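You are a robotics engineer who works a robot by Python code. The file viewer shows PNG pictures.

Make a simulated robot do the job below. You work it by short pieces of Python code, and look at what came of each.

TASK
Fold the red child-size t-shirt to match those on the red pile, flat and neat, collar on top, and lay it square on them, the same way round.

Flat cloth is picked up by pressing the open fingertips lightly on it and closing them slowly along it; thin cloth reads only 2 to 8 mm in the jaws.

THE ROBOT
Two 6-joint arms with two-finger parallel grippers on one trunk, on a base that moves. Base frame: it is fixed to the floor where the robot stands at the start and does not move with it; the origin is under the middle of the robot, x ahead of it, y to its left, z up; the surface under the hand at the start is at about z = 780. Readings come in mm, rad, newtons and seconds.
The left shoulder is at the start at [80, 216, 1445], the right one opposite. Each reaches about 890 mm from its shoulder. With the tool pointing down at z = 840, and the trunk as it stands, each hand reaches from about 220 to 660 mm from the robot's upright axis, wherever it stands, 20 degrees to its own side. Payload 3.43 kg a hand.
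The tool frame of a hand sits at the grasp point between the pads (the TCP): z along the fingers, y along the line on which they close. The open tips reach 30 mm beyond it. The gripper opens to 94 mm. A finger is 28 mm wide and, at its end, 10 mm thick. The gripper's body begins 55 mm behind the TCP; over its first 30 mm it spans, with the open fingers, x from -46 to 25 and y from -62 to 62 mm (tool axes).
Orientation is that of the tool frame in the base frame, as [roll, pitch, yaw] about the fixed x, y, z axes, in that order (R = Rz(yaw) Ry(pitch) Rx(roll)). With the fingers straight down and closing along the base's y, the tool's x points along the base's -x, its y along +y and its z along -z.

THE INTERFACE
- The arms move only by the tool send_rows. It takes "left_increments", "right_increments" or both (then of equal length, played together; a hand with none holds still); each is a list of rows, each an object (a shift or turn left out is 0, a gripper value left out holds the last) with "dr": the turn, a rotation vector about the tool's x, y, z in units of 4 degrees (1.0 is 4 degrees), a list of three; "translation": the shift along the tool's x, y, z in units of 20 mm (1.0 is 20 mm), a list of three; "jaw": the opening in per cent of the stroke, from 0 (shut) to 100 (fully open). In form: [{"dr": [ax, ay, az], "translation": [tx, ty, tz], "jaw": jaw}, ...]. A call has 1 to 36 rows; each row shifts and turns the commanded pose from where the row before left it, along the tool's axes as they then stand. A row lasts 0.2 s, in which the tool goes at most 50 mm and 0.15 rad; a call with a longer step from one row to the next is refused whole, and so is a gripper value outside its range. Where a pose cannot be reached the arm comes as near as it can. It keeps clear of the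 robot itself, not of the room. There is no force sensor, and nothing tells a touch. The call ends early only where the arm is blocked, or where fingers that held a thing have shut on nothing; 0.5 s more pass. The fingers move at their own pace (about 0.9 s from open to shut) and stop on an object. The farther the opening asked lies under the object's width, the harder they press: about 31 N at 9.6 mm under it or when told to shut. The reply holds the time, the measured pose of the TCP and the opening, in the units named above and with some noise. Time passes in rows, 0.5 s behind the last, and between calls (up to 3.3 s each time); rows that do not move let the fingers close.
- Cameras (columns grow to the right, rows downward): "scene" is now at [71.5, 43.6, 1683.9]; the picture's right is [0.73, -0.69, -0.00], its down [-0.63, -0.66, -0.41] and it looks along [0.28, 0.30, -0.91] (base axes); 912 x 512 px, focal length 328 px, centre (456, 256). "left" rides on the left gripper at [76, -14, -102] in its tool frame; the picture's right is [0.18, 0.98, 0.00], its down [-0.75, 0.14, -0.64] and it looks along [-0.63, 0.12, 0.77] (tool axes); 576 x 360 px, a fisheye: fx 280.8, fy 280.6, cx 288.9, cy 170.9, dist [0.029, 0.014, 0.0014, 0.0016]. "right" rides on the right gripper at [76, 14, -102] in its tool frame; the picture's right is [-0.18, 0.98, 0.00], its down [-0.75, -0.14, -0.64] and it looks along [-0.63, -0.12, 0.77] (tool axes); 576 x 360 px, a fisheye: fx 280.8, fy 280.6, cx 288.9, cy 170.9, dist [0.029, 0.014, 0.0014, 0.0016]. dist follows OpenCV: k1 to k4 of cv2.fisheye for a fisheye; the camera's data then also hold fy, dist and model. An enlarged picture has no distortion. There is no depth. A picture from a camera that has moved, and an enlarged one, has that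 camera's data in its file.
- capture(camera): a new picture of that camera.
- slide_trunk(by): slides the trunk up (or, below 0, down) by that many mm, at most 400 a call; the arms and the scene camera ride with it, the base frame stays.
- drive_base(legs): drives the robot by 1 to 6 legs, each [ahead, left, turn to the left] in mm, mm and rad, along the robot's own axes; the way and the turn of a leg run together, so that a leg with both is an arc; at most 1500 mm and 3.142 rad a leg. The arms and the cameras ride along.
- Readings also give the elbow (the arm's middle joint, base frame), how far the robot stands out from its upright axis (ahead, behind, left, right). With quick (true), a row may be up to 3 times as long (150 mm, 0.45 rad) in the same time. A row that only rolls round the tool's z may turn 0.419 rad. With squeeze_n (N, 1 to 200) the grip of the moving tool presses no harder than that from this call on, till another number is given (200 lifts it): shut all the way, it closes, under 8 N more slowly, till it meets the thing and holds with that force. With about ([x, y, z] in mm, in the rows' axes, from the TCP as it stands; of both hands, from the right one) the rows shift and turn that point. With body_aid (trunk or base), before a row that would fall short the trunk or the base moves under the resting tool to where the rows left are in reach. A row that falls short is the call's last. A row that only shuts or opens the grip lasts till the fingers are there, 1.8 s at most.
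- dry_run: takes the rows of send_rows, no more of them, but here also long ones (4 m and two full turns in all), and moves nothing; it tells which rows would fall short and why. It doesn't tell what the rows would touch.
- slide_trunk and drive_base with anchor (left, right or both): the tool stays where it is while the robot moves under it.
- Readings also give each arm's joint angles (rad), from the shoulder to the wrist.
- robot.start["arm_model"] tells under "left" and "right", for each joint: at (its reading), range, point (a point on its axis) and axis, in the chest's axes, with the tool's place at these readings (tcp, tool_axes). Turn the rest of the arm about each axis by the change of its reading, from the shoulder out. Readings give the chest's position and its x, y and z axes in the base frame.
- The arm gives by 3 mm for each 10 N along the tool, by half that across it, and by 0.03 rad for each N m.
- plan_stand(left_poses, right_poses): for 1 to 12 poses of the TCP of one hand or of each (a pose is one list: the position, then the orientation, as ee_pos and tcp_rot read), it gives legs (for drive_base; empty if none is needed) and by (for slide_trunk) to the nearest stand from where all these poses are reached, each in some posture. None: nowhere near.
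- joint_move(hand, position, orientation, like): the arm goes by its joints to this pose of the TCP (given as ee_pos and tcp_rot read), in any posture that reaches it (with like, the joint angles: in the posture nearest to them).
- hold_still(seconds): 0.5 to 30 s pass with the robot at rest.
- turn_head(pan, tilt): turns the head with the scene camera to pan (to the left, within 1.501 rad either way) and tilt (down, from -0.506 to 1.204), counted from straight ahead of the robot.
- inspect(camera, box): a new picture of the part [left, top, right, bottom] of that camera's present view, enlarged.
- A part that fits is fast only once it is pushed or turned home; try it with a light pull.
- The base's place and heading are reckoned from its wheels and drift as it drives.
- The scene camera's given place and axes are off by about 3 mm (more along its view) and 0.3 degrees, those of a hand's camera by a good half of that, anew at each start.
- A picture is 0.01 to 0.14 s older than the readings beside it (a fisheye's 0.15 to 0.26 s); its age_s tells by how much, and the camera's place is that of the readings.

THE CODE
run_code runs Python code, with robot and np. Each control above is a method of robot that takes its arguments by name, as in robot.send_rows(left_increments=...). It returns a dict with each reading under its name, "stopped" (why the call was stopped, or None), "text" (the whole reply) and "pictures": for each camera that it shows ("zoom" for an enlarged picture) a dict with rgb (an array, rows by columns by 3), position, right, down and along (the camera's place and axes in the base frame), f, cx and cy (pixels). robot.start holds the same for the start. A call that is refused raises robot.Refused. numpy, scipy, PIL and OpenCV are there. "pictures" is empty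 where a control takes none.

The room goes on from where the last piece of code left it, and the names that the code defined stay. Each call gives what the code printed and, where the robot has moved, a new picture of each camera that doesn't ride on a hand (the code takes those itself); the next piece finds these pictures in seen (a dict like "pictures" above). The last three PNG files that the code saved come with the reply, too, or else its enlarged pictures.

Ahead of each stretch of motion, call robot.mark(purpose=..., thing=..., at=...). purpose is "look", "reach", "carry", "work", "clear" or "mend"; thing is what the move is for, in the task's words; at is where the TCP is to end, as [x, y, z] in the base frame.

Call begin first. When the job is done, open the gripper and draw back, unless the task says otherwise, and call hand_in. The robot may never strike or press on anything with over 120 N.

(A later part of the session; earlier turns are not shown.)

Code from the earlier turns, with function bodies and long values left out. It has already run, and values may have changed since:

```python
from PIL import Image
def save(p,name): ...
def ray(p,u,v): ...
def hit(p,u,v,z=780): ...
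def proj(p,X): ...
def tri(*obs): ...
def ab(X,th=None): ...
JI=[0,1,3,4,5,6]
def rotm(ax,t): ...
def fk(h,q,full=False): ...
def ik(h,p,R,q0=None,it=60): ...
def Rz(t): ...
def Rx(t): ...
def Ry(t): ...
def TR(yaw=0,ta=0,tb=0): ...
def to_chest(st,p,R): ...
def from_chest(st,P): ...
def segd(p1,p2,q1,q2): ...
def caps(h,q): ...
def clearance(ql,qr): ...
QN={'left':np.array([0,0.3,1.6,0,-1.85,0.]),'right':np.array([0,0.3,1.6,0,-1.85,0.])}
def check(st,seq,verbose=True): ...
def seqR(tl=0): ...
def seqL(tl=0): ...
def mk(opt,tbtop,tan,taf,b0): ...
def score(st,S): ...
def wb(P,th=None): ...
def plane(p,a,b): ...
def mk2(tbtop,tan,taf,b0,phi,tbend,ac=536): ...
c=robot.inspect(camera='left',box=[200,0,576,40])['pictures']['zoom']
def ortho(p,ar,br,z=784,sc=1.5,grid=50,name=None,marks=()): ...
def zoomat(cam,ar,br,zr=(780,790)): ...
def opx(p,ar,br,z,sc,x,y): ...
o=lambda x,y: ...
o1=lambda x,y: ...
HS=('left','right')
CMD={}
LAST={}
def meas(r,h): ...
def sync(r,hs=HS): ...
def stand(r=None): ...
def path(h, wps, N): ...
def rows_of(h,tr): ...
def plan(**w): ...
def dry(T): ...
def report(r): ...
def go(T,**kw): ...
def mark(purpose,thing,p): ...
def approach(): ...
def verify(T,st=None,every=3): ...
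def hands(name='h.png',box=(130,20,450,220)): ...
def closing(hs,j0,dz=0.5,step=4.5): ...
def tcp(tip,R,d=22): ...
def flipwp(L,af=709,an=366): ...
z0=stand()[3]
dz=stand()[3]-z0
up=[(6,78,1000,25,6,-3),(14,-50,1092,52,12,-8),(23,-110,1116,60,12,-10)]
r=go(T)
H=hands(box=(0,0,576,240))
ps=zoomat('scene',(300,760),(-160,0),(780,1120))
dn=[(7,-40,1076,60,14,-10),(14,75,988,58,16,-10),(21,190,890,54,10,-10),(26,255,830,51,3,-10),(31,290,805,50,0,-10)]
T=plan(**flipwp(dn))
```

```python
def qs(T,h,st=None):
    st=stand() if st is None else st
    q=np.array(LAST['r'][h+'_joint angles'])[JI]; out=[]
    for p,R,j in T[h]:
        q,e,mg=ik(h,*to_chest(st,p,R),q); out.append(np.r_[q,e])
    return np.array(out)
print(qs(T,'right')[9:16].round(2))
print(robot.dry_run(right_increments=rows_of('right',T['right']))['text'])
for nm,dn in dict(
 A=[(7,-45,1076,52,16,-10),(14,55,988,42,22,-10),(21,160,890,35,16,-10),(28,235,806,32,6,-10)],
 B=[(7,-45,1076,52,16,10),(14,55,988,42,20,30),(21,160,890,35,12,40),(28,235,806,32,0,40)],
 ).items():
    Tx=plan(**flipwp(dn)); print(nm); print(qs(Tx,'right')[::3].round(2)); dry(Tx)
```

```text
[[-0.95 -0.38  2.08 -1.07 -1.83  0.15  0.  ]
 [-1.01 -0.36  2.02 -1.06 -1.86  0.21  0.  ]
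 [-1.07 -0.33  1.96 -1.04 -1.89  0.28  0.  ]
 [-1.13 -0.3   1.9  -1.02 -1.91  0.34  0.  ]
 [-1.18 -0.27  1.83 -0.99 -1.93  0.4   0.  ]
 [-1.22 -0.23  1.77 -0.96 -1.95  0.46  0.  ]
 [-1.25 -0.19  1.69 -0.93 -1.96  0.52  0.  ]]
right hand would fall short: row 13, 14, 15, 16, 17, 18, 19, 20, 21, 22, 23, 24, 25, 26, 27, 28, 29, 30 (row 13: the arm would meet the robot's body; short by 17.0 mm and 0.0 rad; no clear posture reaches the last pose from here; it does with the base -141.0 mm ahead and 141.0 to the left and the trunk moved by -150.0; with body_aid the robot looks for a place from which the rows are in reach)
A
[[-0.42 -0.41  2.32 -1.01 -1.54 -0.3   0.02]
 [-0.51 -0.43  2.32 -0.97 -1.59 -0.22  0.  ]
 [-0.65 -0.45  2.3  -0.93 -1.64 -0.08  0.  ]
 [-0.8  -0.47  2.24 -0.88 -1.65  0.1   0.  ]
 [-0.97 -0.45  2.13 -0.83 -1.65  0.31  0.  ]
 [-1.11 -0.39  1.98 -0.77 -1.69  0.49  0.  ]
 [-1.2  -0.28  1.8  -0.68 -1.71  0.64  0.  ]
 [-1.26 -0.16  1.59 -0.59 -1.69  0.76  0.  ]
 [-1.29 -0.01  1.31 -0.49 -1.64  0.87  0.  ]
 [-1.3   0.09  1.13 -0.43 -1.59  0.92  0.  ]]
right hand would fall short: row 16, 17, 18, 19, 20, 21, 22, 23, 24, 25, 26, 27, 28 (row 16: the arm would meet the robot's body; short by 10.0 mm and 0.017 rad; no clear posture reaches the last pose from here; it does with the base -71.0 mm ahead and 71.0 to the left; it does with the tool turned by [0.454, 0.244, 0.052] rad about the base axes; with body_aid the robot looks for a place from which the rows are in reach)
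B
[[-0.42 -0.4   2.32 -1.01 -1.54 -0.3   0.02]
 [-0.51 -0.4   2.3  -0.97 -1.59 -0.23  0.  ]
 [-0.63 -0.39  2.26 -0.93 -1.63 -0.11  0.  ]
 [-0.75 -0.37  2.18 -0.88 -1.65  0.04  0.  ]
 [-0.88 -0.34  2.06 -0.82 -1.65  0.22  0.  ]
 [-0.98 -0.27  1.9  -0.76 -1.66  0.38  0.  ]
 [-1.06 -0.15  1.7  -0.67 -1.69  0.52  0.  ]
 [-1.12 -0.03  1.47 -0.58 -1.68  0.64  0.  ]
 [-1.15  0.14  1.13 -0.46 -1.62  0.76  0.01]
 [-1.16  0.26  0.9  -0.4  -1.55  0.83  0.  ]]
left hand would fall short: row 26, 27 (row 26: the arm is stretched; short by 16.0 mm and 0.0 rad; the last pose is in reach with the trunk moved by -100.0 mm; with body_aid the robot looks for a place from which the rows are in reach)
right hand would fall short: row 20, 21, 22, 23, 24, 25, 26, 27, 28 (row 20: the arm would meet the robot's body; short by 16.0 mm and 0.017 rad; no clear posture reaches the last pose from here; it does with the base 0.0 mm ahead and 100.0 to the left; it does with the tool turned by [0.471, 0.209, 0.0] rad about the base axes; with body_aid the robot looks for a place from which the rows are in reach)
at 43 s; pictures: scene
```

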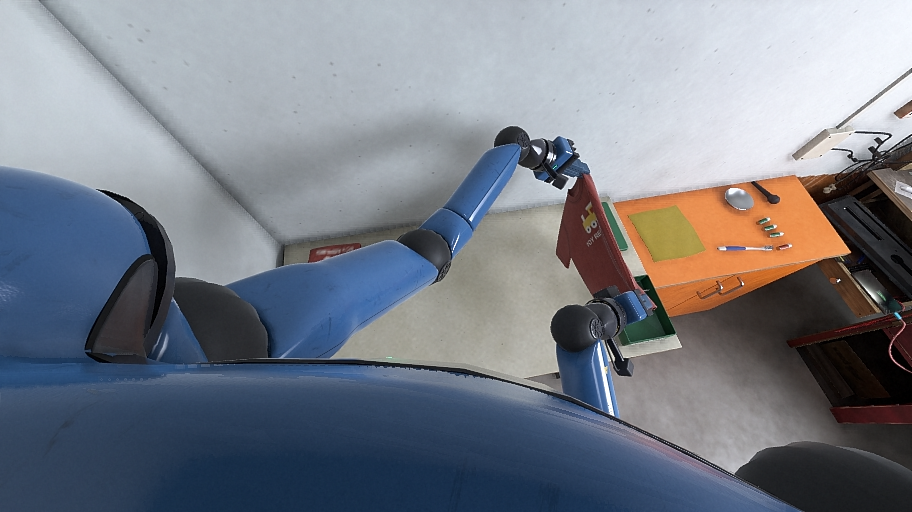

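```python
def ev(st,T):
    ql=qs(T,'left',st); qr=qs(T,'right',st)
    c=min(clearance(a[:6],b[:6]) for a,b in zip(ql[::3],qr[::3]))
    return dict(e=round(float(max(ql[:,6].max(),qr[:,6].max())),1),j0=round(float(qr[:,0].min()),2),elL=round(float(ql[:,2].min()),2),elR=round(float(qr[:,2].min()),2),wr=round(float(qr[:,4].min()),2),clr=round(float(c)))
def dnp(bend,tb,da,tan=8): return [(7,-45,1076,56,14,-10),(14,(bend-110)/2-5,988,(60+tb)/2,16,(da-10)/2),(21,bend-75,890,tb+3,12,da),(28,bend,805,tb,tan,da)]
for st in [(120,375,-24,1501),(120,370,-18,1501),(100,370,-24,1501),(120,350,-14,1501),(140,360,-14,1501),(140,375,-18,1501),(140,380,-24,1501)]:
    for bend,tb,da in [(235,35,10),(235,30,20),(250,30,20)]:
        print(st,(bend,tb,da),ev(st,plan(**flipwp(dnp(bend,tb,da)))))
```

```text
(120, 375, -24, 1501) (235, 35, 10) {'e': 13.2, 'j0': -1.16, 'elL': 0.03, 'elR': 1.19, 'wr': -1.65, 'clr': 125}
(120, 375, -24, 1501) (235, 30, 20) {'e': 70.2, 'j0': -1.1, 'elL': 0.18, 'elR': 1.25, 'wr': -1.6, 'clr': 129}
(120, 375, -24, 1501) (250, 30, 20) {'e': 33.3, 'j0': -1.14, 'elL': 0.29, 'elR': 1.22, 'wr': -1.63, 'clr': 120}
(120, 370, -18, 1501) (235, 35, 10) {'e': 267.1, 'j0': -1.12, 'elL': 0.03, 'elR': 1.23, 'wr': -1.69, 'clr': 140}
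(120, 370, -18, 1501) (235, 30, 20) {'e': 266.4, 'j0': -1.06, 'elL': 0.03, 'elR': 1.3, 'wr': -1.64, 'clr': 146}
(120, 370, -18, 1501) (250, 30, 20) {'e': 71.9, 'j0': -1.1, 'elL': 0.13, 'elR': 1.27, 'wr': -1.67, 'clr': 135}
(100, 370, -24, 1501) (235, 35, 10) {'e': 25.1, 'j0': -1.13, 'elL': 0.28, 'elR': 1.12, 'wr': -1.64, 'clr': 128}
(100, 370, -24, 1501) (235, 30, 20) {'e': 28.6, 'j0': -1.08, 'elL': 0.27, 'elR': 1.19, 'wr': -1.6, 'clr': 134}
(100, 370, -24, 1501) (250, 30, 20) {'e': 25.3, 'j0': -1.11, 'elL': 0.24, 'elR': 1.16, 'wr': -1.63, 'clr': 122}
(120, 350, -14, 1501) (235, 35, 10) {'e': 96.0, 'j0': -1.13, 'elL': 0.03, 'elR': 1.22, 'wr': -1.76, 'clr': 139}
(120, 350, -14, 1501) (235, 30, 20) {'e': 38.6, 'j0': -1.07, 'elL': 0.03, 'elR': 1.29, 'wr': -1.71, 'clr': 132}
(120, 350, -14, 1501) (250, 30, 20) {'e': 79.6, 'j0': -1.1, 'elL': 0.03, 'elR': 1.26, 'wr': -1.74, 'clr': 134}
(140, 360, -14, 1501) (235, 35, 10) {'e': 268.5, 'j0': -1.16, 'elL': 0.03, 'elR': 1.28, 'wr': -1.76, 'clr': 136}
(140, 360, -14, 1501) (235, 30, 20) {'e': 267.2, 'j0': -1.1, 'elL': 0.03, 'elR': 1.35, 'wr': -1.7, 'clr': 142}
(140, 360, -14, 1501) (250, 30, 20) {'e': 269.0, 'j0': -1.13, 'elL': 0.03, 'elR': 1.32, 'wr': -1.74, 'clr': 130}
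(140, 375, -18, 1501) (235, 35, 10) {'e': 18.1, 'j0': -1.16, 'elL': 0.03, 'elR': 1.28, 'wr': -1.7, 'clr': 136}
(140, 375, -18, 1501) (235, 30, 20) {'e': 75.8, 'j0': -1.1, 'elL': 0.17, 'elR': 1.35, 'wr': -1.64, 'clr': 141}
(140, 375, -18, 1501) (250, 30, 20) {'e': 15.9, 'j0': -1.13, 'elL': 0.11, 'elR': 1.32, 'wr': -1.68, 'clr': 130}
(140, 380, -24, 1501) (235, 35, 10) {'e': 0.0, 'j0': -1.19, 'elL': 0.27, 'elR': 1.25, 'wr': -1.66, 'clr': 125}
(140, 380, -24, 1501) (235, 30, 20) {'e': 3.7, 'j0': -1.13, 'elL': 0.17, 'elR': 1.31, 'wr': -1.6, 'clr': 129}
(140, 380, -24, 1501) (250, 30, 20) {'e': 0.0, 'j0': -1.17, 'elL': 0.35, 'elR': 1.28, 'wr': -1.64, 'clr': 118}
at 43 s; pictures: none, as the robot has not moved
```

```python
print(ab(tri((H[0],522,166),(ps,392,279))[0]).round(),ab(tri((H[1],1001-576,303),(ps,392,279))[0]).round())
def dn3(bend,tb,da,zend): return [(7,-42,1078,50,18,-6),(14,62,988,32,24,8),(21,165,890,tb+3,15,da),(27,bend,zend,tb,4,da)]
for bend,tb,da,ze in [(225,20,15,830),(230,18,15,830),(235,18,20,835),(215,24,15,830)]:
    Tx=plan(**flipwp(dn3(bend,tb,da,ze))); print((bend,tb,da,ze),ev(stand(),Tx)); dry(Tx)
```

```text
[ 553. -105.  862.] [ 555. -105.  855.]
(225, 20, 15, 830) {'e': 0.0, 'j0': -1.12, 'elL': 0.75, 'elR': 1.39, 'wr': -1.61, 'clr': 89}
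right hand would fall short: row 22, 23, 24, 25, 26 (row 22: the arm would meet the robot's body; short by 9.0 mm and 0.017 rad; no clear posture reaches the last pose from here; it does with the base 0.0 mm ahead and 100.0 to the left; it does with the tool turned by [0.087, 0.244, -0.052] rad about the base axes; with body_aid the robot looks for a place from which the rows are in reach)
(230, 18, 15, 830) {'e': 0.0, 'j0': -1.12, 'elL': 0.76, 'elR': 1.41, 'wr': -1.61, 'clr': 89}
right hand would fall short: row 23, 24, 25, 26, 27 (row 23: the arm would meet the robot's body; short by 5.0 mm and 0.017 rad; no clear posture reaches the last pose from here; it does with the base 0.0 mm ahead and 100.0 to the left; it does with the tool turned by [0.087, 0.244, -0.052] rad about the base axes; with body_aid the robot looks for a place from which the rows are in reach)
(235, 18, 20, 835) {'e': 0.0, 'j0': -1.12, 'elL': 0.78, 'elR': 1.41, 'wr': -1.61, 'clr': 84}
right hand would fall short: row 23, 24, 25, 26, 27 (row 23: the arm would meet the robot's body; short by 5.0 mm and 0.017 rad; no clear posture reaches the last pose from here; it does with the base 0.0 mm ahead and 100.0 to the left; it does with the tool turned by [0.087, 0.244, -0.052] rad about the base axes; with body_aid the robot looks for a place from which the rows are in reach)
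(215, 24, 15, 830) {'e': 0.0, 'j0': -1.14, 'elL': 0.72, 'elR': 1.36, 'wr': -1.61, 'clr': 92}
right hand would fall short: row 20, 21, 22, 23, 24, 25 (row 20: the arm would meet the robot's body; short by 15.0 mm and 0.017 rad; no clear posture reaches the last pose from here; it does with the base 0.0 mm ahead and 100.0 to the left; it does with the tool turned by [0.087, 0.227, -0.07] rad about the base axes; with body_aid the robot looks for a place from which the rows are in reach)
at 48 s; pictures: scene
```

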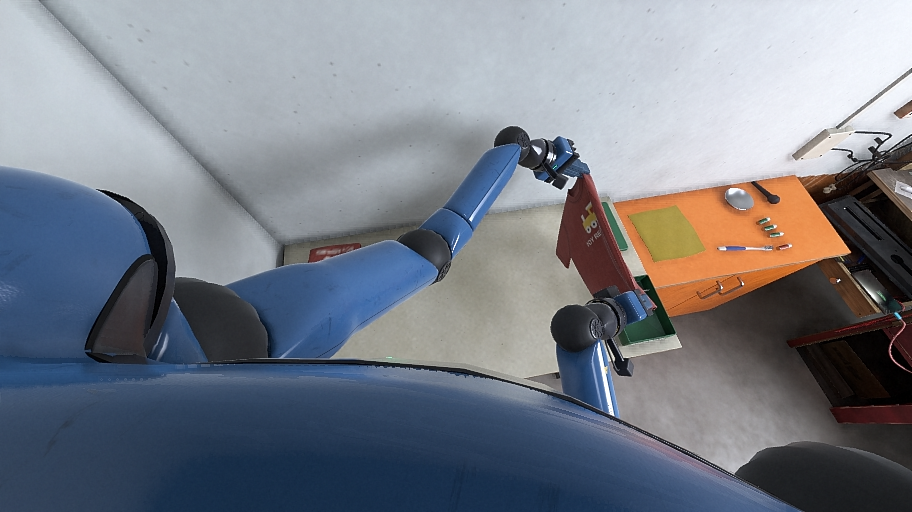

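```python
dn=[(4,-130,1104,56,14,-6),(10,-78,1066,46,20,2),(17,42,974,30,24,14),(24,160,876,18,14,23),(32,222,800,15,1,25)]
T=plan(**flipwp(dn)); print(ev(stand(),T)); verify(T,every=4); dry(T)
```

```text
{'e': 51.9, 'j0': -1.03, 'elL': 0.16, 'elR': 1.27, 'wr': -1.52, 'clr': 119}
 0 | l [699, -94, 1126] e0 m0.94(j2) w-0.99 ez1241 | r [351, -95, 1126] e0 m0.24(j2) w-1.52 ez1154 clr 160
 4 | l [704, -110, 1112] e0 m0.78(j2) w-0.96 ez1265 | r [355, -110, 1112] e0 m0.24(j2) w-1.40 ez1155 clr 178
 8 | l [710, -73, 1089] e0 m0.85(j2) w-1.07 ez1252 | r [358, -74, 1088] e0 m0.24(j2) w-1.39 ez1160 clr 180
12 | l [716, -18, 1048] e0 m0.83(j4) w-1.17 ez1236 | r [364, -19, 1047] e0 m0.30(j2) w-1.40 ez1164 clr 173
16 | l [723, 53, 993] e0 m0.77(j4) w-1.24 ez1219 | r [370, 52, 991] e0 m0.44(j2) w-1.41 ez1160 clr 160
20 | l [729, 124, 936] e0 m0.77(j4) w-1.24 ez1209 | r [378, 123, 935] e0 m0.55(j4) w-1.46 ez1147 clr 133
24 | l [732, 177, 885] e0 m0.71(j2) w-1.15 ez1208 | r [384, 177, 885] e0 m0.53(j4) w-1.48 ez1138 clr 119
28 | l [734, 216, 837] e0 m0.36(j2) w-0.93 ez1231 | r [388, 216, 837] e0 m0.55(j4) w-1.46 ez1138 clr 141
31 | l [734, 228, 821] e52 m0.20(j2) w-0.84 ez1245 | r [390, 228, 821] e0 m0.57(j4) w-1.44 ez1140 clr 151
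left max step mm 23 rad 0.043
right max step mm 23 rad 0.045
left hand would fall short: row 31 (row 31: the arm is stretched; short by 7.0 mm and 0.0 rad; the last pose is in reach with the trunk moved by -100.0 mm; with body_aid the robot looks for a place from which the rows are in reach)
at 51 s; pictures: scene
```

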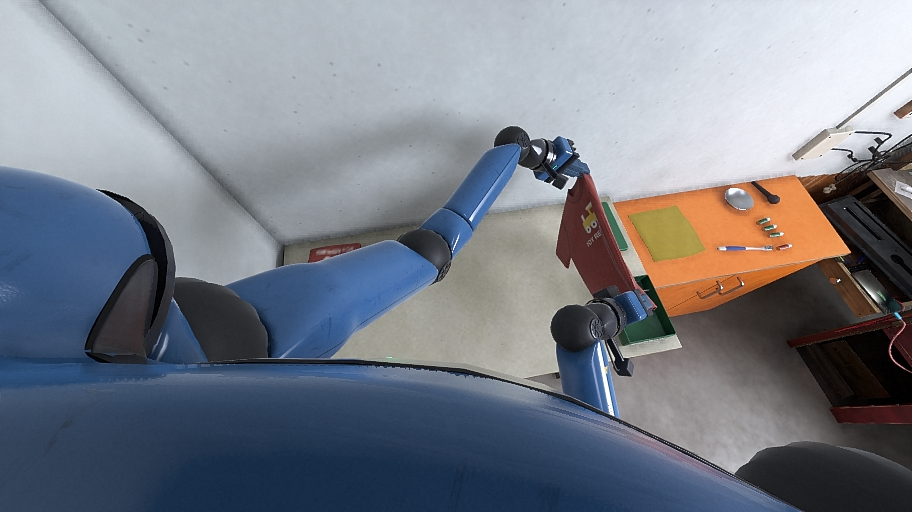

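```python
def flipwp2(L,af=709,an=366):
    W={'left':[],'right':[]}
    for k,bb,zz,tb,tan,da,taf in L:
        Rl=TR(0,taf,-tb); Rr=TR(0,tan,-tb)
        W['left'].append((k,tcp((af+da,bb,zz),Rl),Rl,None)); W['right'].append((k,tcp((an+da-1,bb,zz),Rr),Rr,None))
    return W
dn=[(5,-128,1104,56,14,14,0),(11,-78,1066,47,17,22,0),(18,42,974,32,20,23,0),(25,160,876,20,12,23,3),(33,226,802,17,1,23,7)]
T=plan(**flipwp2(dn)); print(ev(stand(),T))
txt=robot.dry_run(**{h+'_increments':rows_of(h,T[h]) for h in T})['text']; print(txt)
if 'fall short' not in txt:
    mark('work','red child-size t-shirt',T['left'][-1][0])
    r=go(T); H=hands(box=(0,0,576,240))
    ps=zoomat('scene',(330,800),(-130,260)); ortho(ps,(330,830),(-150,300),name='o1.png')
```

```text
{'e': 0.0, 'j0': -1.06, 'elL': 0.65, 'elR': 1.25, 'wr': -1.53, 'clr': 95}
right hand would fall short: row 29, 30, 31, 32 (row 29: the arm would meet the robot's body; short by 4.0 mm and 0.0 rad; no clear posture reaches the last pose from here; it does with the base 0.0 mm ahead and 100.0 to the left; it does with the tool turned by [-0.105, 0.227, -0.07] rad about the base axes; with body_aid the robot looks for a place from which the rows are in reach)
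at 55 s; pictures: scene
```

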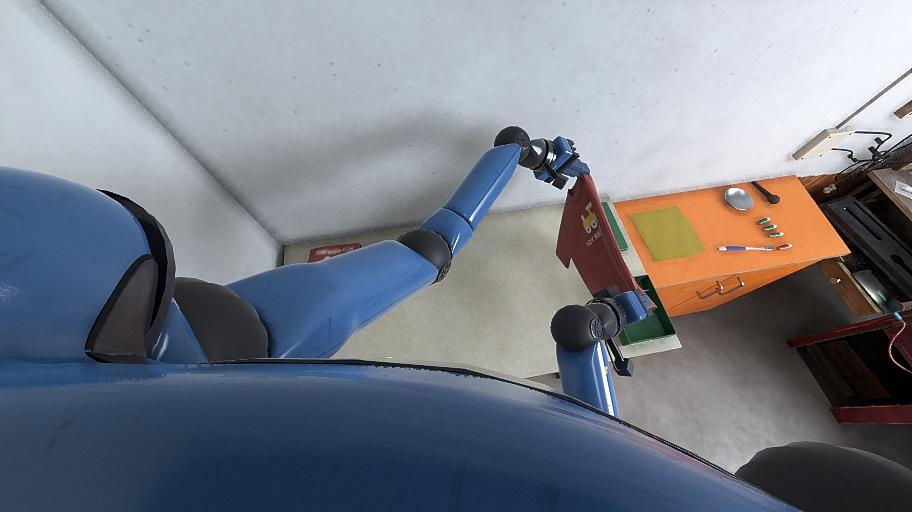

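```python
dn=[(5,-128,1104,56,14,14,0),(11,-78,1066,47,17,22,0),(18,42,974,32,19,23,0),(25,160,876,20,8,23,3),(33,223,802,16,-3,23,7)]
T=plan(**flipwp2(dn)); print(ev(stand(),T))
txt=robot.dry_run(**{h+'_increments':rows_of(h,T[h]) for h in T})['text']; print(txt)
if 'would fall short' not in txt:
    mark('work','red child-size t-shirt',T['left'][-1][0])
    r=go(T); H=hands(box=(0,0,576,240))
    ps=zoomat('scene',(330,800),(-130,260)); ortho(ps,(330,830),(-150,300),name='o1.png')
```

```text
{'e': 0.0, 'j0': -1.02, 'elL': 0.63, 'elR': 1.23, 'wr': -1.59, 'clr': 87}
right hand would fall short: row 31, 32 (row 31: the arm would meet the robot's body; short by 8.0 mm and 0.017 rad; the last pose is in reach with the trunk moved by -100.0 mm; with body_aid the robot looks for a place from which the rows are in reach)
at 59 s; pictures: scene
```

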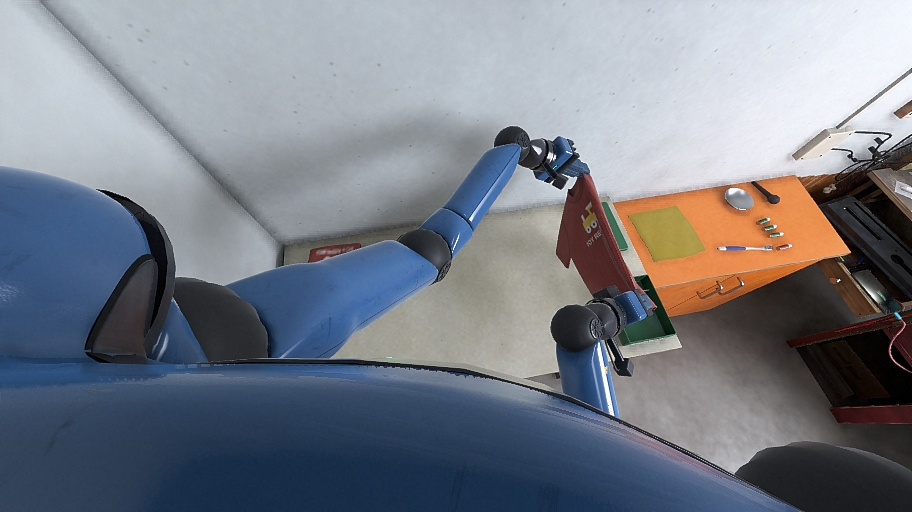

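```python
for bend,tb,ze in [(226,16,835),(222,15,838),(218,14,840)]:
    dn=[(5,-128,1104,56,14,14,0),(11,-78,1066,47,17,22,0),(18,44,976,32,19,23,0),(25,163,882,20,8,23,0),(32,bend,ze,tb,-2,23,0)]
    T=plan(**flipwp2(dn))
    txt=robot.dry_run(**{h+'_increments':rows_of(h,T[h]) for h in T})['text']; print(bend,ev(stand(),T),txt)
    if 'would fall short' not in txt:
        mark('work','red child-size t-shirt',T['left'][-1][0])
        r=go(T); H=hands(box=(0,0,576,240))
        ps=zoomat('scene',(330,800),(-130,260)); ortho(ps,(330,830),(-150,300),name='o1.png'); break
```

```text
226 {'e': 0.0, 'j0': -1.04, 'elL': 0.68, 'elR': 1.38, 'wr': -1.61, 'clr': 82} every row is in reach
left at [731.7 232.  855.2] err [-0.3 -0.  -0.9] rot err deg [-0.   0.1 -0.1] gap 4.2
right at [387.8 229.1 858.2] err [-1.  -2.9  2.1] rot err deg [ 0.1 -0.4  0.2] gap 4.2
t 69.1 stopped None stand [ 120.8  313.3  -24.2 1501.1]
at 69 s; pictures: scene, h.png, o1.png
```

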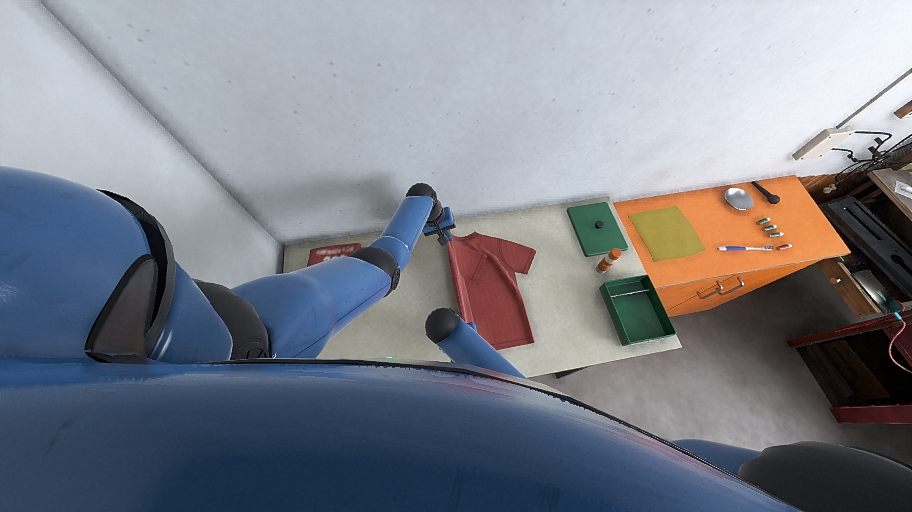

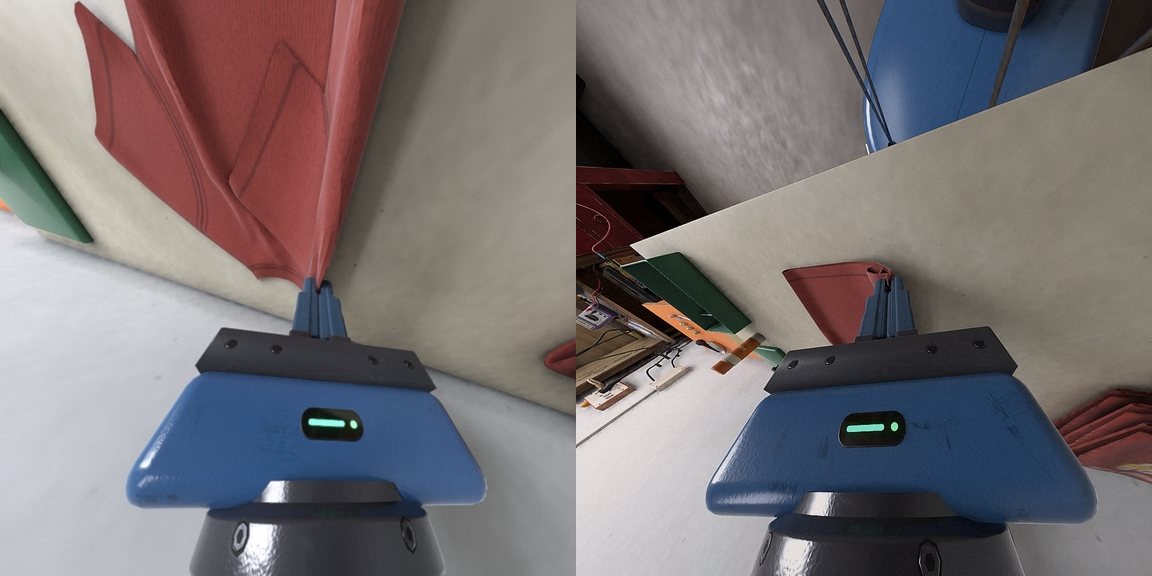

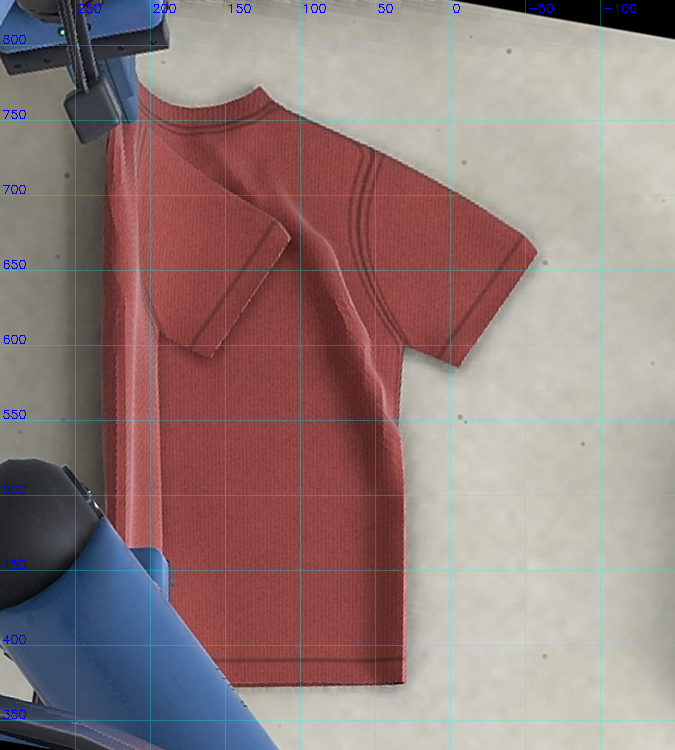

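```python
cc=robot.inspect(camera='right',box=[288,0,576,30])['pictures']['zoom']; save(cc,'cc.png')
# outline of the base from the earlier floor picture (camera pose at the start)
print([hit(c,*uv,z=zz).round()[:2].tolist() for uv in [(100,2),(118,80),(128,190),(127,260)] for zz in (60,200)])
```

```text
[[-271.0, 159.0], [-217.0, 169.0], [-193.0, 214.0], [-150.0, 216.0], [-43.0, 275.0], [-20.0, 269.0], [87.0, 306.0], [93.0, 296.0]]
at 69 s; pictures: cc.png
```

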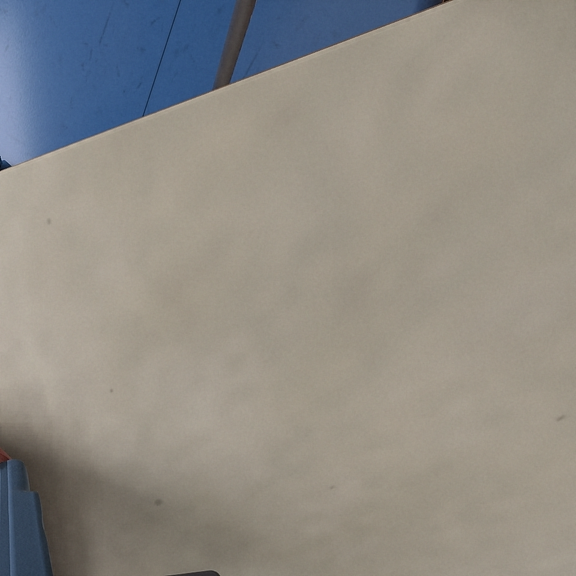

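```python
def ride(r,st0):
    # carry the commanded poses along with a trunk or base move
    LAST['r']=r; st1=stand()
    for h in HS:
        p,R=to_chest(st0,CMD[h][0],CMD[h][1]); CMD[h][0]=from_chest(st1,p); CMD[h][1]=Rz(np.radians(st1[2]))@R
    report(r)
def trunk(by):
    st0=stand(); r=robot.slide_trunk(by=by); ride(r,st0); return r
def leg_to(da,db,dh=0):
    hd=np.radians(stand()[2]); th=np.radians(dh); v=Rz(-hd-th/2)@[da,db,0]/np.sinc(th/2/np.pi)
    return [float(v[0]),float(v[1]),float(th)]
def drive(da,db,dh=0):
    st0=stand(); r=robot.drive_base(legs=[leg_to(da,db,dh)]); ride(r,st0); return r
mark('work','red child-size t-shirt',[732,317,826])
r=trunk(-30); r=drive(0,85)
H=hands(box=(130,20,450,220))
ps=zoomat('scene',(330,800),(-30,360)); ortho(ps,(330,830),(-60,390),name='o1.png')
```

```text
left at [731.3 232.1 826. ] err [-0.3 -0.4 -0.6] rot err deg [-0.   0.1 -0.1] gap 4.2
right at [387.5 229.  828.3] err [-0.8 -3.4  1.7] rot err deg [ 0.1 -0.5  0.1] gap 4.2
t 70.2 stopped None stand [ 120.4  313.6  -24.2 1471.6]
left at [732.  318.7 825.7] err [-0.5 -1.1 -0.9] rot err deg [-0.1  0.1 -0.1] gap 4.2
right at [388.4 315.5 828. ] err [-0.9 -3.9  1.4] rot err deg [-0.2 -0.5  0.1] gap 4.2
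t 72.1 stopped None stand [ 121.2  400.3  -24.2 1471.6]
at 72 s; pictures: scene, h.png, o1.png
```

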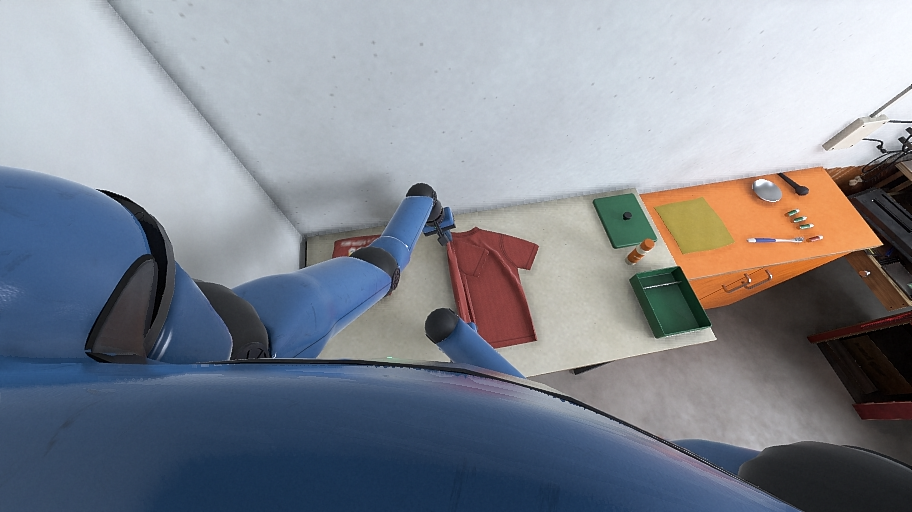

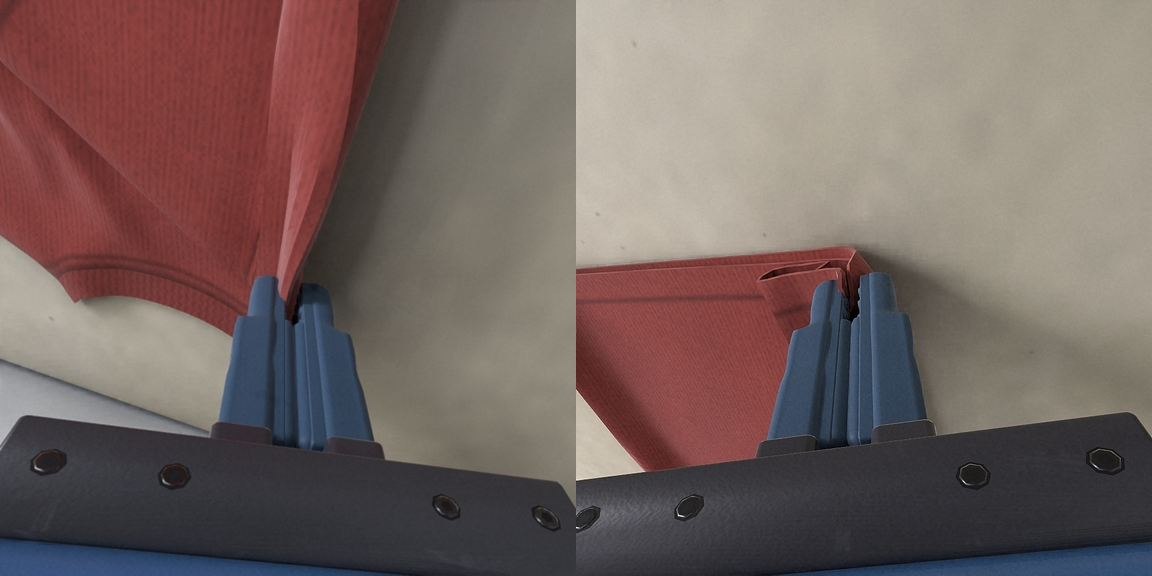

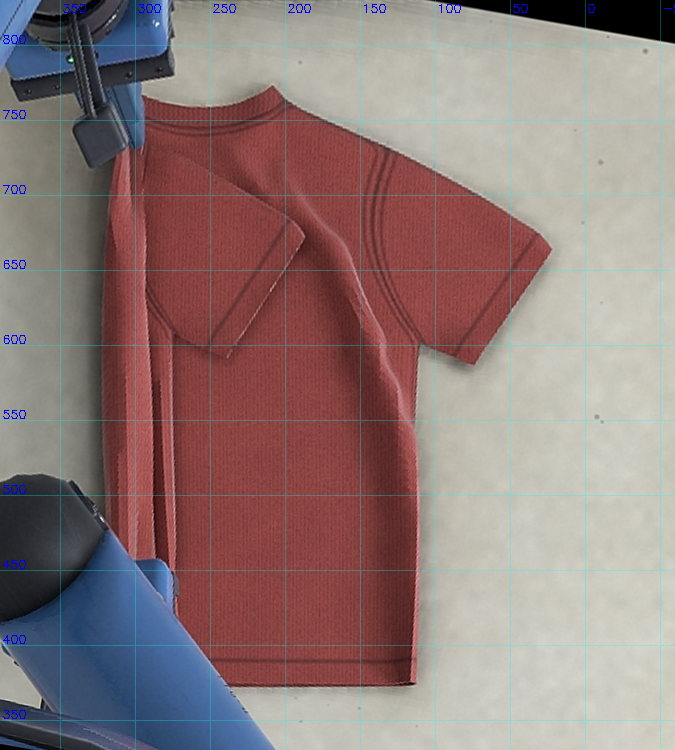

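```python
pL,pR=CMD['left'][0].copy(),CMD['right'][0].copy()
T=plan(left=[(2,pL+[0,0,-5],None,4),(5,pL+[0,1,-3],None,34),(7,pL+[0,2,0],None,36),(12,pL+[-5,0,65],TR(0,0,-12),45),(20,(670,200,975),TR(0,0,-15),50)],
       right=[(2,pR+[0,-4,-5],None,4),(5,pR+[0,-4,-3],None,34),(7,pR+[0,-3,0],None,36),(12,pR+[0,-5,65],TR(0,0,-12),45),(20,(392,190,975),TR(0,8,-10),50)])
for h in HS:
    for k in range(2): T[h][k][2]=0.
    T[h][2][2]=16.; T[h][3][2]=26.
print(ev(stand(),T))
txt=robot.dry_run(**{h+'_increments':rows_of(h,T[h]) for h in T})['text']; print(txt)
if 'would fall short' not in txt:
    mark('clear','red child-size t-shirt',T['left'][-1][0])
    r=go(T); H=hands(box=(0,0,576,240))
    ps=zoomat('scene',(330,800),(-30,360)); ortho(ps,(330,830),(-60,390),name='o1.png')
```

```text
{'e': 0.0, 'j0': -1.03, 'elL': 0.68, 'elR': 1.37, 'wr': -1.8, 'clr': 42}
every row is in reach
left at [669.6 198.3 974.5] err [-0.4 -1.7 -0.5] rot err deg [-0.1  0.1 -0.1] gap 49.3
right at [389.8 185.  976.5] err [-2.2 -5.   1.5] rot err deg [-0.2 -0.6  0.1] gap 49.3
t 82.6 stopped None stand [ 121.   397.8  -24.2 1471.6]
at 83 s; pictures: scene, h.png, o1.png
```

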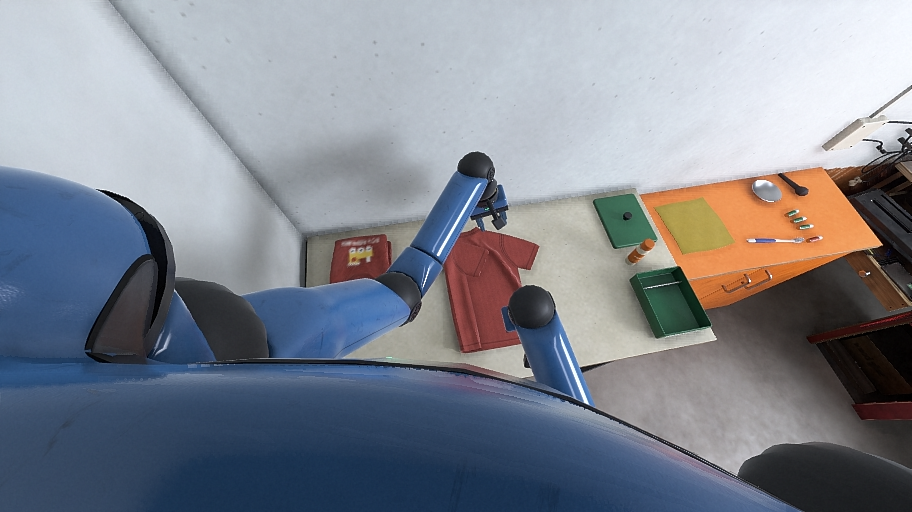

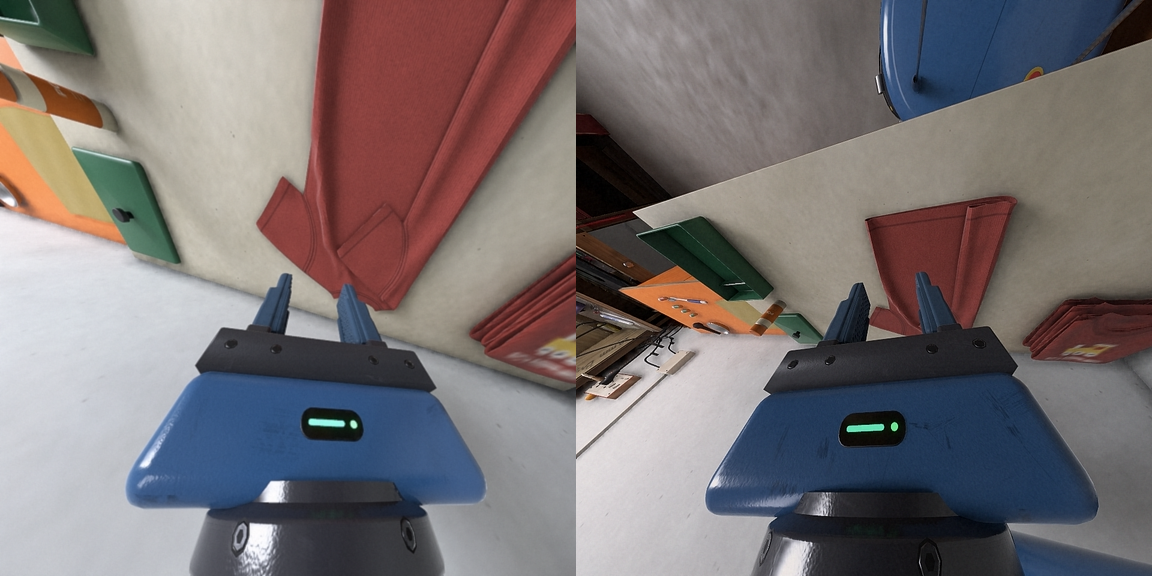

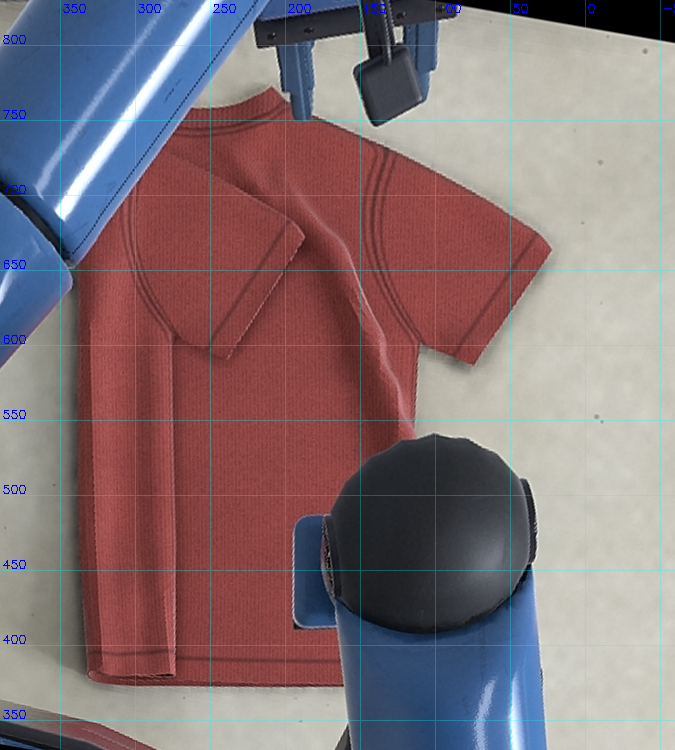

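```python
q1=zoomat('right',(350,450),(90,350)); q2=zoomat('left',(520,780),(10,350))
save(q1,'q1.png'); save(q2,'q2.png')
a1=ortho(q2,(520,790),(0,360),z=785,sc=2.2,grid=20); a2=ortho(q1,(350,460),(0,360),z=785,sc=2.2,grid=20)
Image.fromarray(np.vstack([a1,a2])).save('o1.png')
```

```text
at 83 s; pictures: q1.png, q2.png, o1.png
```

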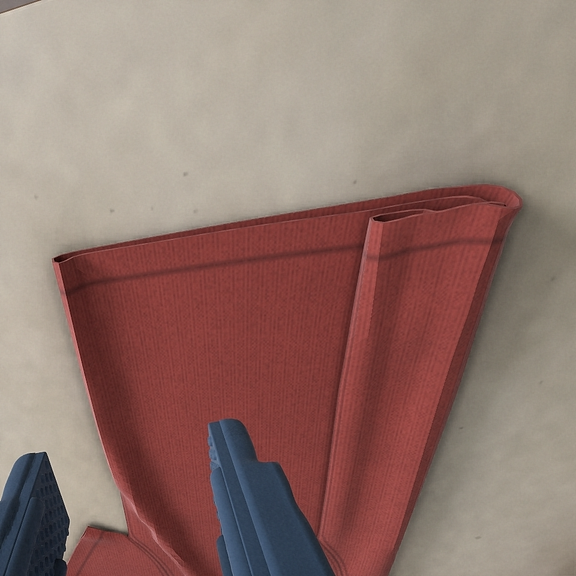

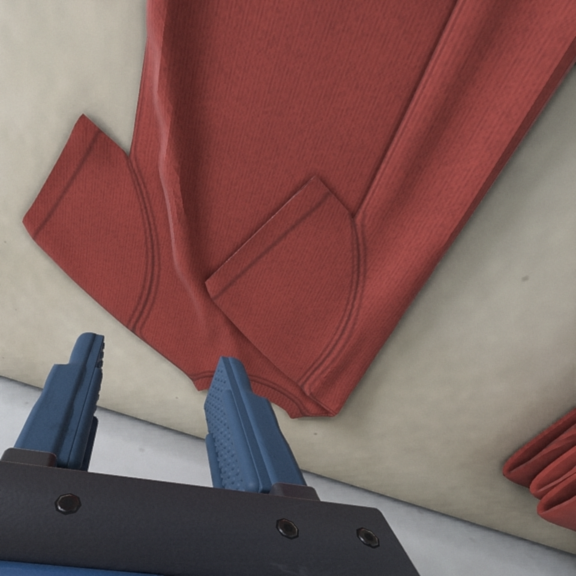

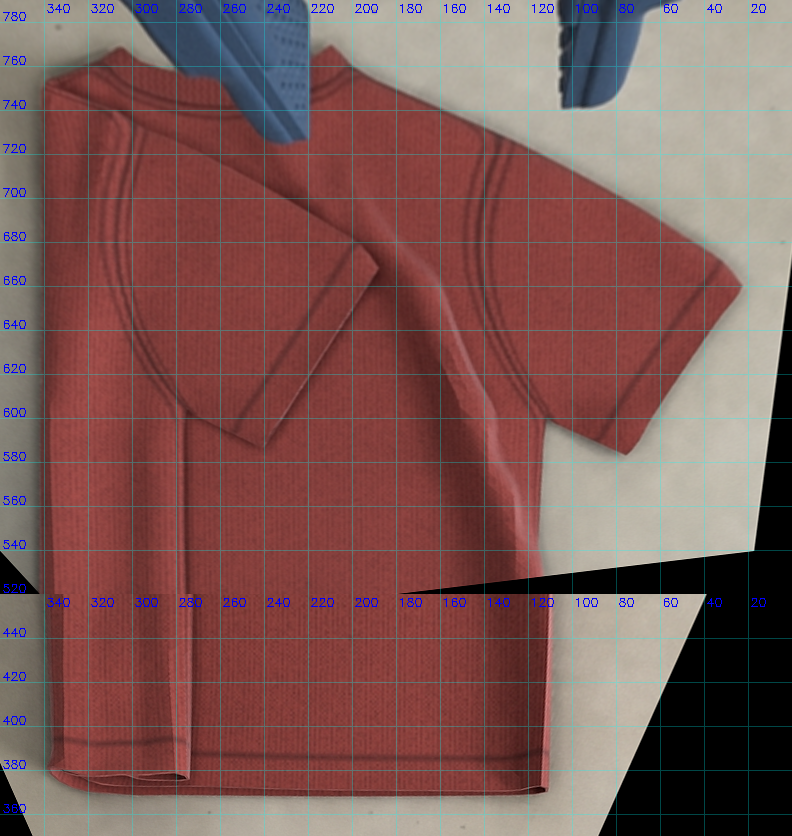

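```python
sync(LAST['r'],['right']); CMD['right'][0]+=[0.3,0.2,0.4]
S2=[('pinch',(655,36,812),TR(),(388,122,812),TR()),('q',(655,90,880),TR(0,0,-5),(388,135,840),TR(0,0,-5)),('mid',(655,180,905),TR(0,0,-15),(388,170,850),TR(0,0,-15)),('end',(655,300,825),TR(0,0,-35),(388,220,820),TR(0,0,-35))]
S3=[('far',(745,315,812),TR(-90,0,-3),(745,195,812),TR(90,0,3)),('mid',(570,315,940),TR(-90,20,-8),(570,195,940),TR(90,20,8)),('near',(385,315,825),TR(-90,30,-8),(385,195,825),TR(90,30,8))]
def sc2(st,S):
    out=check(st,S,False)
    e=max(o[h][0] for o,c in out for h in HS); c=min(c for o,c in out); m=min(o[h][1] for o,c in out for h in HS)
    j=max(-o[h+'q'][0] for o,c in out for h in HS)
    return e,c,m,j
def best(st3,S):
    R_=[]
    for zc in range(1220,1460,30):
        e,c,m,j=sc2((*st3,zc),S); R_.append((round(e+max(0,35-c)+200*max(0,0.12-m)+300*max(0,j-0.97),1),zc,round(e),round(c),round(float(m),2),round(float(j),2)))
    return min(R_)
print(QN, np.array(LAST['r']['left_joint angles']))
print('here',best((121,398,-24.2),S2),best((121,398,-24.2),S3))
res=[]
for aa in (90,120,140):
  for bb in (280,320,360,400):
    for hd in (-24,-17,-10,-3):
        x=best((aa,bb,hd),S2); y=best((aa,bb,hd),S3); res.append((x[0]+y[0],(aa,bb,hd),x,y))
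res.sort(key=lambda x:x[0])
for x in res[:12]: print(x)
print(); 
for x in sorted(res,key=lambda x:x[2][0])[:8]: print(x)
```

```text
{'left': array([ 0.  ,  0.3 ,  1.6 ,  0.  , -1.85,  0.  ]), 'right': array([ 0.  ,  0.3 ,  1.6 ,  0.  , -1.85,  0.  ])} [-0.253  0.407  0.     1.34   0.206 -1.581  0.691]
here (np.float64(50.4), 1310, 26, 63, 0.0, 0.96) (np.float64(85.0), 1310, 20, 35, 0.06, 1.15)
(np.float64(99.1), (90, 320, -10), (np.float64(83.5), 1340, 52, 27, 0.0, 0.94), (np.float64(15.6), 1310, 3, 32, 0.1, 0.99))
(np.float64(101.8), (90, 280, -3), (np.float64(98.3), 1340, 50, 11, 0.0, 0.93), (np.float64(3.5), 1340, 0, 32, 0.21, 0.93))
(np.float64(111.19999999999999), (90, 360, -17), (np.float64(65.6), 1310, 42, 42, 0.0, 0.93), (np.float64(45.6), 1310, 26, 36, 0.09, 1.02))
(np.float64(113.5), (90, 280, -10), (np.float64(89.2), 1430, 76, 36, 0.11, 1.01), (24.3, 1340, 24, 39, 0.2, 0.89))
(np.float64(116.10000000000001), (90, 320, -3), (np.float64(94.4), 1310, 64, 28, 0.0, 0.86), (np.float64(21.7), 1340, 0, 32, 0.21, 1.03))
(np.float64(118.5), (90, 320, -17), (np.float64(82.2), 1400, 62, 32, 0.1, 1.01), (np.float64(36.3), 1310, 30, 39, 0.09, 0.96))
(np.float64(121.0), (90, 360, -10), (np.float64(89.7), 1310, 66, 45, 0.0, 0.85), (np.float64(31.3), 1310, 0, 32, 0.12, 1.06))
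(np.float64(121.4), (90, 360, -24), (np.float64(59.2), 1310, 25, 37, 0.0, 1.0), (np.float64(62.2), 1310, 51, 45, 0.08, 0.98))
(np.float64(128.4), (120, 280, -3), (np.float64(92.7), 1430, 75, 40, 0.08, 1.0), (np.float64(35.7), 1340, 0, 32, 0.2, 1.08))
(np.float64(130.0), (90, 400, -24), (np.float64(61.5), 1280, 37, 57, 0.0, 0.91), (np.float64(68.5), 1310, 49, 41, 0.08, 1.01))
(np.float64(130.0), (120, 280, -10), (np.float64(95.5), 1430, 58, 31, 0.1, 1.07), (np.float64(34.5), 1340, 0, 32, 0.19, 1.07))
(np.float64(133.0), (120, 320, -10), (np.float64(77.9), 1340, 40, 30, 0.0, 1.0), (np.float64(55.1), 1340, 0, 32, 0.19, 1.14))

(np.float64(137.0), (120, 400, -24), (np.float64(53.0), 1310, 29, 64, 0.0, 0.95), (np.float64(84.0), 1310, 21, 35, 0.06, 1.14))
(np.float64(149.8), (140, 400, -24), (np.float64(54.4), 1310, 25, 68, 0.0, 0.99), (np.float64(95.4), 1340, 16, 34, 0.16, 1.23))
(np.float64(121.4), (90, 360, -24), (np.float64(59.2), 1310, 25, 37, 0.0, 1.0), (np.float64(62.2), 1310, 51, 45, 0.08, 0.98))
(np.float64(130.0), (90, 400, -24), (np.float64(61.5), 1280, 37, 57, 0.0, 0.91), (np.float64(68.5), 1310, 49, 41, 0.08, 1.01))
(np.float64(134.1), (120, 360, -17), (np.float64(64.6), 1340, 38, 47, 0.0, 0.98), (np.float64(69.5), 1310, 0, 32, 0.08, 1.16))
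(np.float64(111.19999999999999), (90, 360, -17), (np.float64(65.6), 1310, 42, 42, 0.0, 0.93), (np.float64(45.6), 1310, 26, 36, 0.09, 1.02))
(np.float64(151.89999999999998), (120, 360, -24), (np.float64(66.3), 1340, 18, 40, 0.0, 1.05), (np.float64(85.6), 1310, 23, 36, 0.07, 1.14))
(np.float64(156.5), (140, 360, -17), (np.float64(66.4), 1340, 27, 50, 0.0, 1.02), (np.float64(90.1), 1340, 0, 32, 0.17, 1.26))
at 83 s; pictures: none, as the robot has not moved
```

```python
S2=[('hover',(655,36,835),TR(),(388,122,835),TR()),('pinch',(655,36,811),TR(),(388,122,811),TR()),('q',(655,90,880),TR(0,0,-5),(388,140,835),TR(0,5,-5)),('mid',(655,180,905),TR(0,0,-15),(388,170,845),TR(0,8,-15)),('end',(655,300,825),TR(0,0,-32),(388,218,820),TR(0,5,-32))]
def best(st3,S):
    R_=[]
    for zc in range(1220,1400,10):
        e,c,m,j=sc2((*st3,zc),S); R_.append((round(float(e+max(0,35-c)+200*max(0,0.12-m)+300*max(0,j-0.97)),1),zc,round(e),round(c),round(float(m),2),round(float(j),2)))
    return min(R_)
for aa in (121,135):
  for bb in (398,370,350,330):
    for hd in (-24.2,-20):
        print((aa,bb,hd),best((aa,bb,hd),S2))
```

```text
(121, 398, -24.2) (42.9, 1290, 19, 71, 0.0, 0.96)
(121, 398, -20) (54.0, 1280, 30, 66, 0.0, 0.92)
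(121, 370, -24.2) (49.4, 1340, 17, 59, 0.06, 1.03)
(121, 370, -20) (51.1, 1300, 20, 66, 0.0, 0.99)
(121, 350, -24.2) (55.3, 1340, 4, 47, 0.03, 1.08)
(121, 350, -20) (57.5, 1320, 11, 53, 0.0, 1.04)
(121, 330, -24.2) (59.4, 1360, 0, 34, 0.07, 1.13)
(121, 330, -20) (63.8, 1340, 4, 39, 0.0, 1.09)
(135, 398, -24.2) (43.1, 1350, 37, 78, 0.11, 0.98)
(135, 398, -20) (50.5, 1290, 26, 70, 0.0, 0.94)
(135, 370, -24.2) (54.1, 1320, 3, 63, 0.0, 1.06)
(135, 370, -20) (55.5, 1310, 16, 68, 0.0, 1.02)
(135, 350, -24.2) (62.3, 1340, 0, 50, 0.02, 1.11)
(135, 350, -20) (62.3, 1330, 8, 55, 0.0, 1.07)
(135, 330, -24.2) (64.1, 1370, 0, 37, 0.08, 1.16)
(135, 330, -20) (67.1, 1390, 22, 45, 0.12, 1.12)
at 83 s; pictures: none, as the robot has not moved
```

```python
for st3 in [(121,398,-24.2),(121,365,-24.2)]:
 for zc in (1250,1270,1290,1310,1330):
    st=(*st3,zc); s=''
    for ta in (0,5,10):
        q,e,mg=ik('right',*to_chest(st,(388,122,812),TR(0,ta,0)),QN['right']); s+=' R ta%d e%.0f m%.2f ez%.0f|'%(ta,e,mg.min(),fk('right',q,True)[2][2][2]+zc)
    for ta,tb in ((0,0),(5,0),(5,-4),(8,-5)):
        q,e,mg=ik('left',*to_chest(st,(651,42,811),TR(0,ta,tb)),QN['left']); s+=' L %d,%d e%.0f el%.2f|'%(ta,tb,e,q[2])
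    print(st,s)
```

```text
(121, 398, -24.2, 1250)  R ta0 e30 m0.00 ez886| R ta5 e3 m0.00 ez887| R ta10 e0 m0.09 ez888| L 0,0 e0 el0.46| L 5,0 e0 el0.63| L 5,-4 e0 el0.76| L 8,-5 e0 el0.84|
(121, 398, -24.2, 1270)  R ta0 e10 m0.00 ez906| R ta5 e0 m0.06 ez907| R ta10 e0 m0.16 ez909| L 0,0 e2 el0.12| L 5,0 e0 el0.50| L 5,-4 e0 el0.67| L 8,-5 e0 el0.76|
(121, 398, -24.2, 1290)  R ta0 e0 m0.03 ez926| R ta5 e0 m0.13 ez928| R ta10 e0 m0.23 ez930| L 0,0 e10 el0.59| L 5,0 e1 el0.24| L 5,-4 e0 el0.55| L 8,-5 e0 el0.67|
(121, 398, -24.2, 1310)  R ta0 e0 m0.10 ez947| R ta5 e0 m0.19 ez949| R ta10 e0 m0.29 ez951| L 0,0 e20 el0.43| L 5,0 e11 el0.40| L 5,-4 e0 el0.34| L 8,-5 e0 el0.54|
(121, 398, -24.2, 1330)  R ta0 e0 m0.16 ez967| R ta5 e0 m0.26 ez969| R ta10 e0 m0.36 ez972| L 0,0 e29 el0.43| L 5,0 e20 el0.43| L 5,-4 e16 el0.27| L 8,-5 e0 el0.22|
(121, 365, -24.2, 1250)  R ta0 e30 m0.00 ez886| R ta5 e2 m0.00 ez887| R ta10 e0 m0.09 ez889| L 0,0 e0 el0.81| L 5,0 e0 el0.90| L 5,-4 e0 el0.99| L 8,-5 e0 el1.05|
(121, 365, -24.2, 1270)  R ta0 e10 m0.00 ez906| R ta5 e0 m0.06 ez908| R ta10 e0 m0.16 ez910| L 0,0 e0 el0.73| L 5,0 e0 el0.83| L 5,-4 e0 el0.93| L 8,-5 e0 el0.99|
(121, 365, -24.2, 1290)  R ta0 e0 m0.03 ez927| R ta5 e0 m0.13 ez928| R ta10 e0 m0.23 ez931| L 0,0 e0 el0.63| L 5,0 e0 el0.75| L 5,-4 e0 el0.85| L 8,-5 e0 el0.92|
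(121, 365, -24.2, 1310)  R ta0 e0 m0.10 ez947| R ta5 e0 m0.20 ez949| R ta10 e0 m0.30 ez952| L 0,0 e0 el0.48| L 5,0 e0 el0.64| L 5,-4 e0 el0.76| L 8,-5 e0 el0.84|
(121, 365, -24.2, 1330)  R ta0 e0 m0.16 ez967| R ta5 e0 m0.26 ez970| R ta10 e0 m0.37 ez973| L 0,0 e4 el0.18| L 5,0 e0 el0.49| L 5,-4 e0 el0.65| L 8,-5 e0 el0.74|
at 83 s; pictures: none, as the robot has not moved
```

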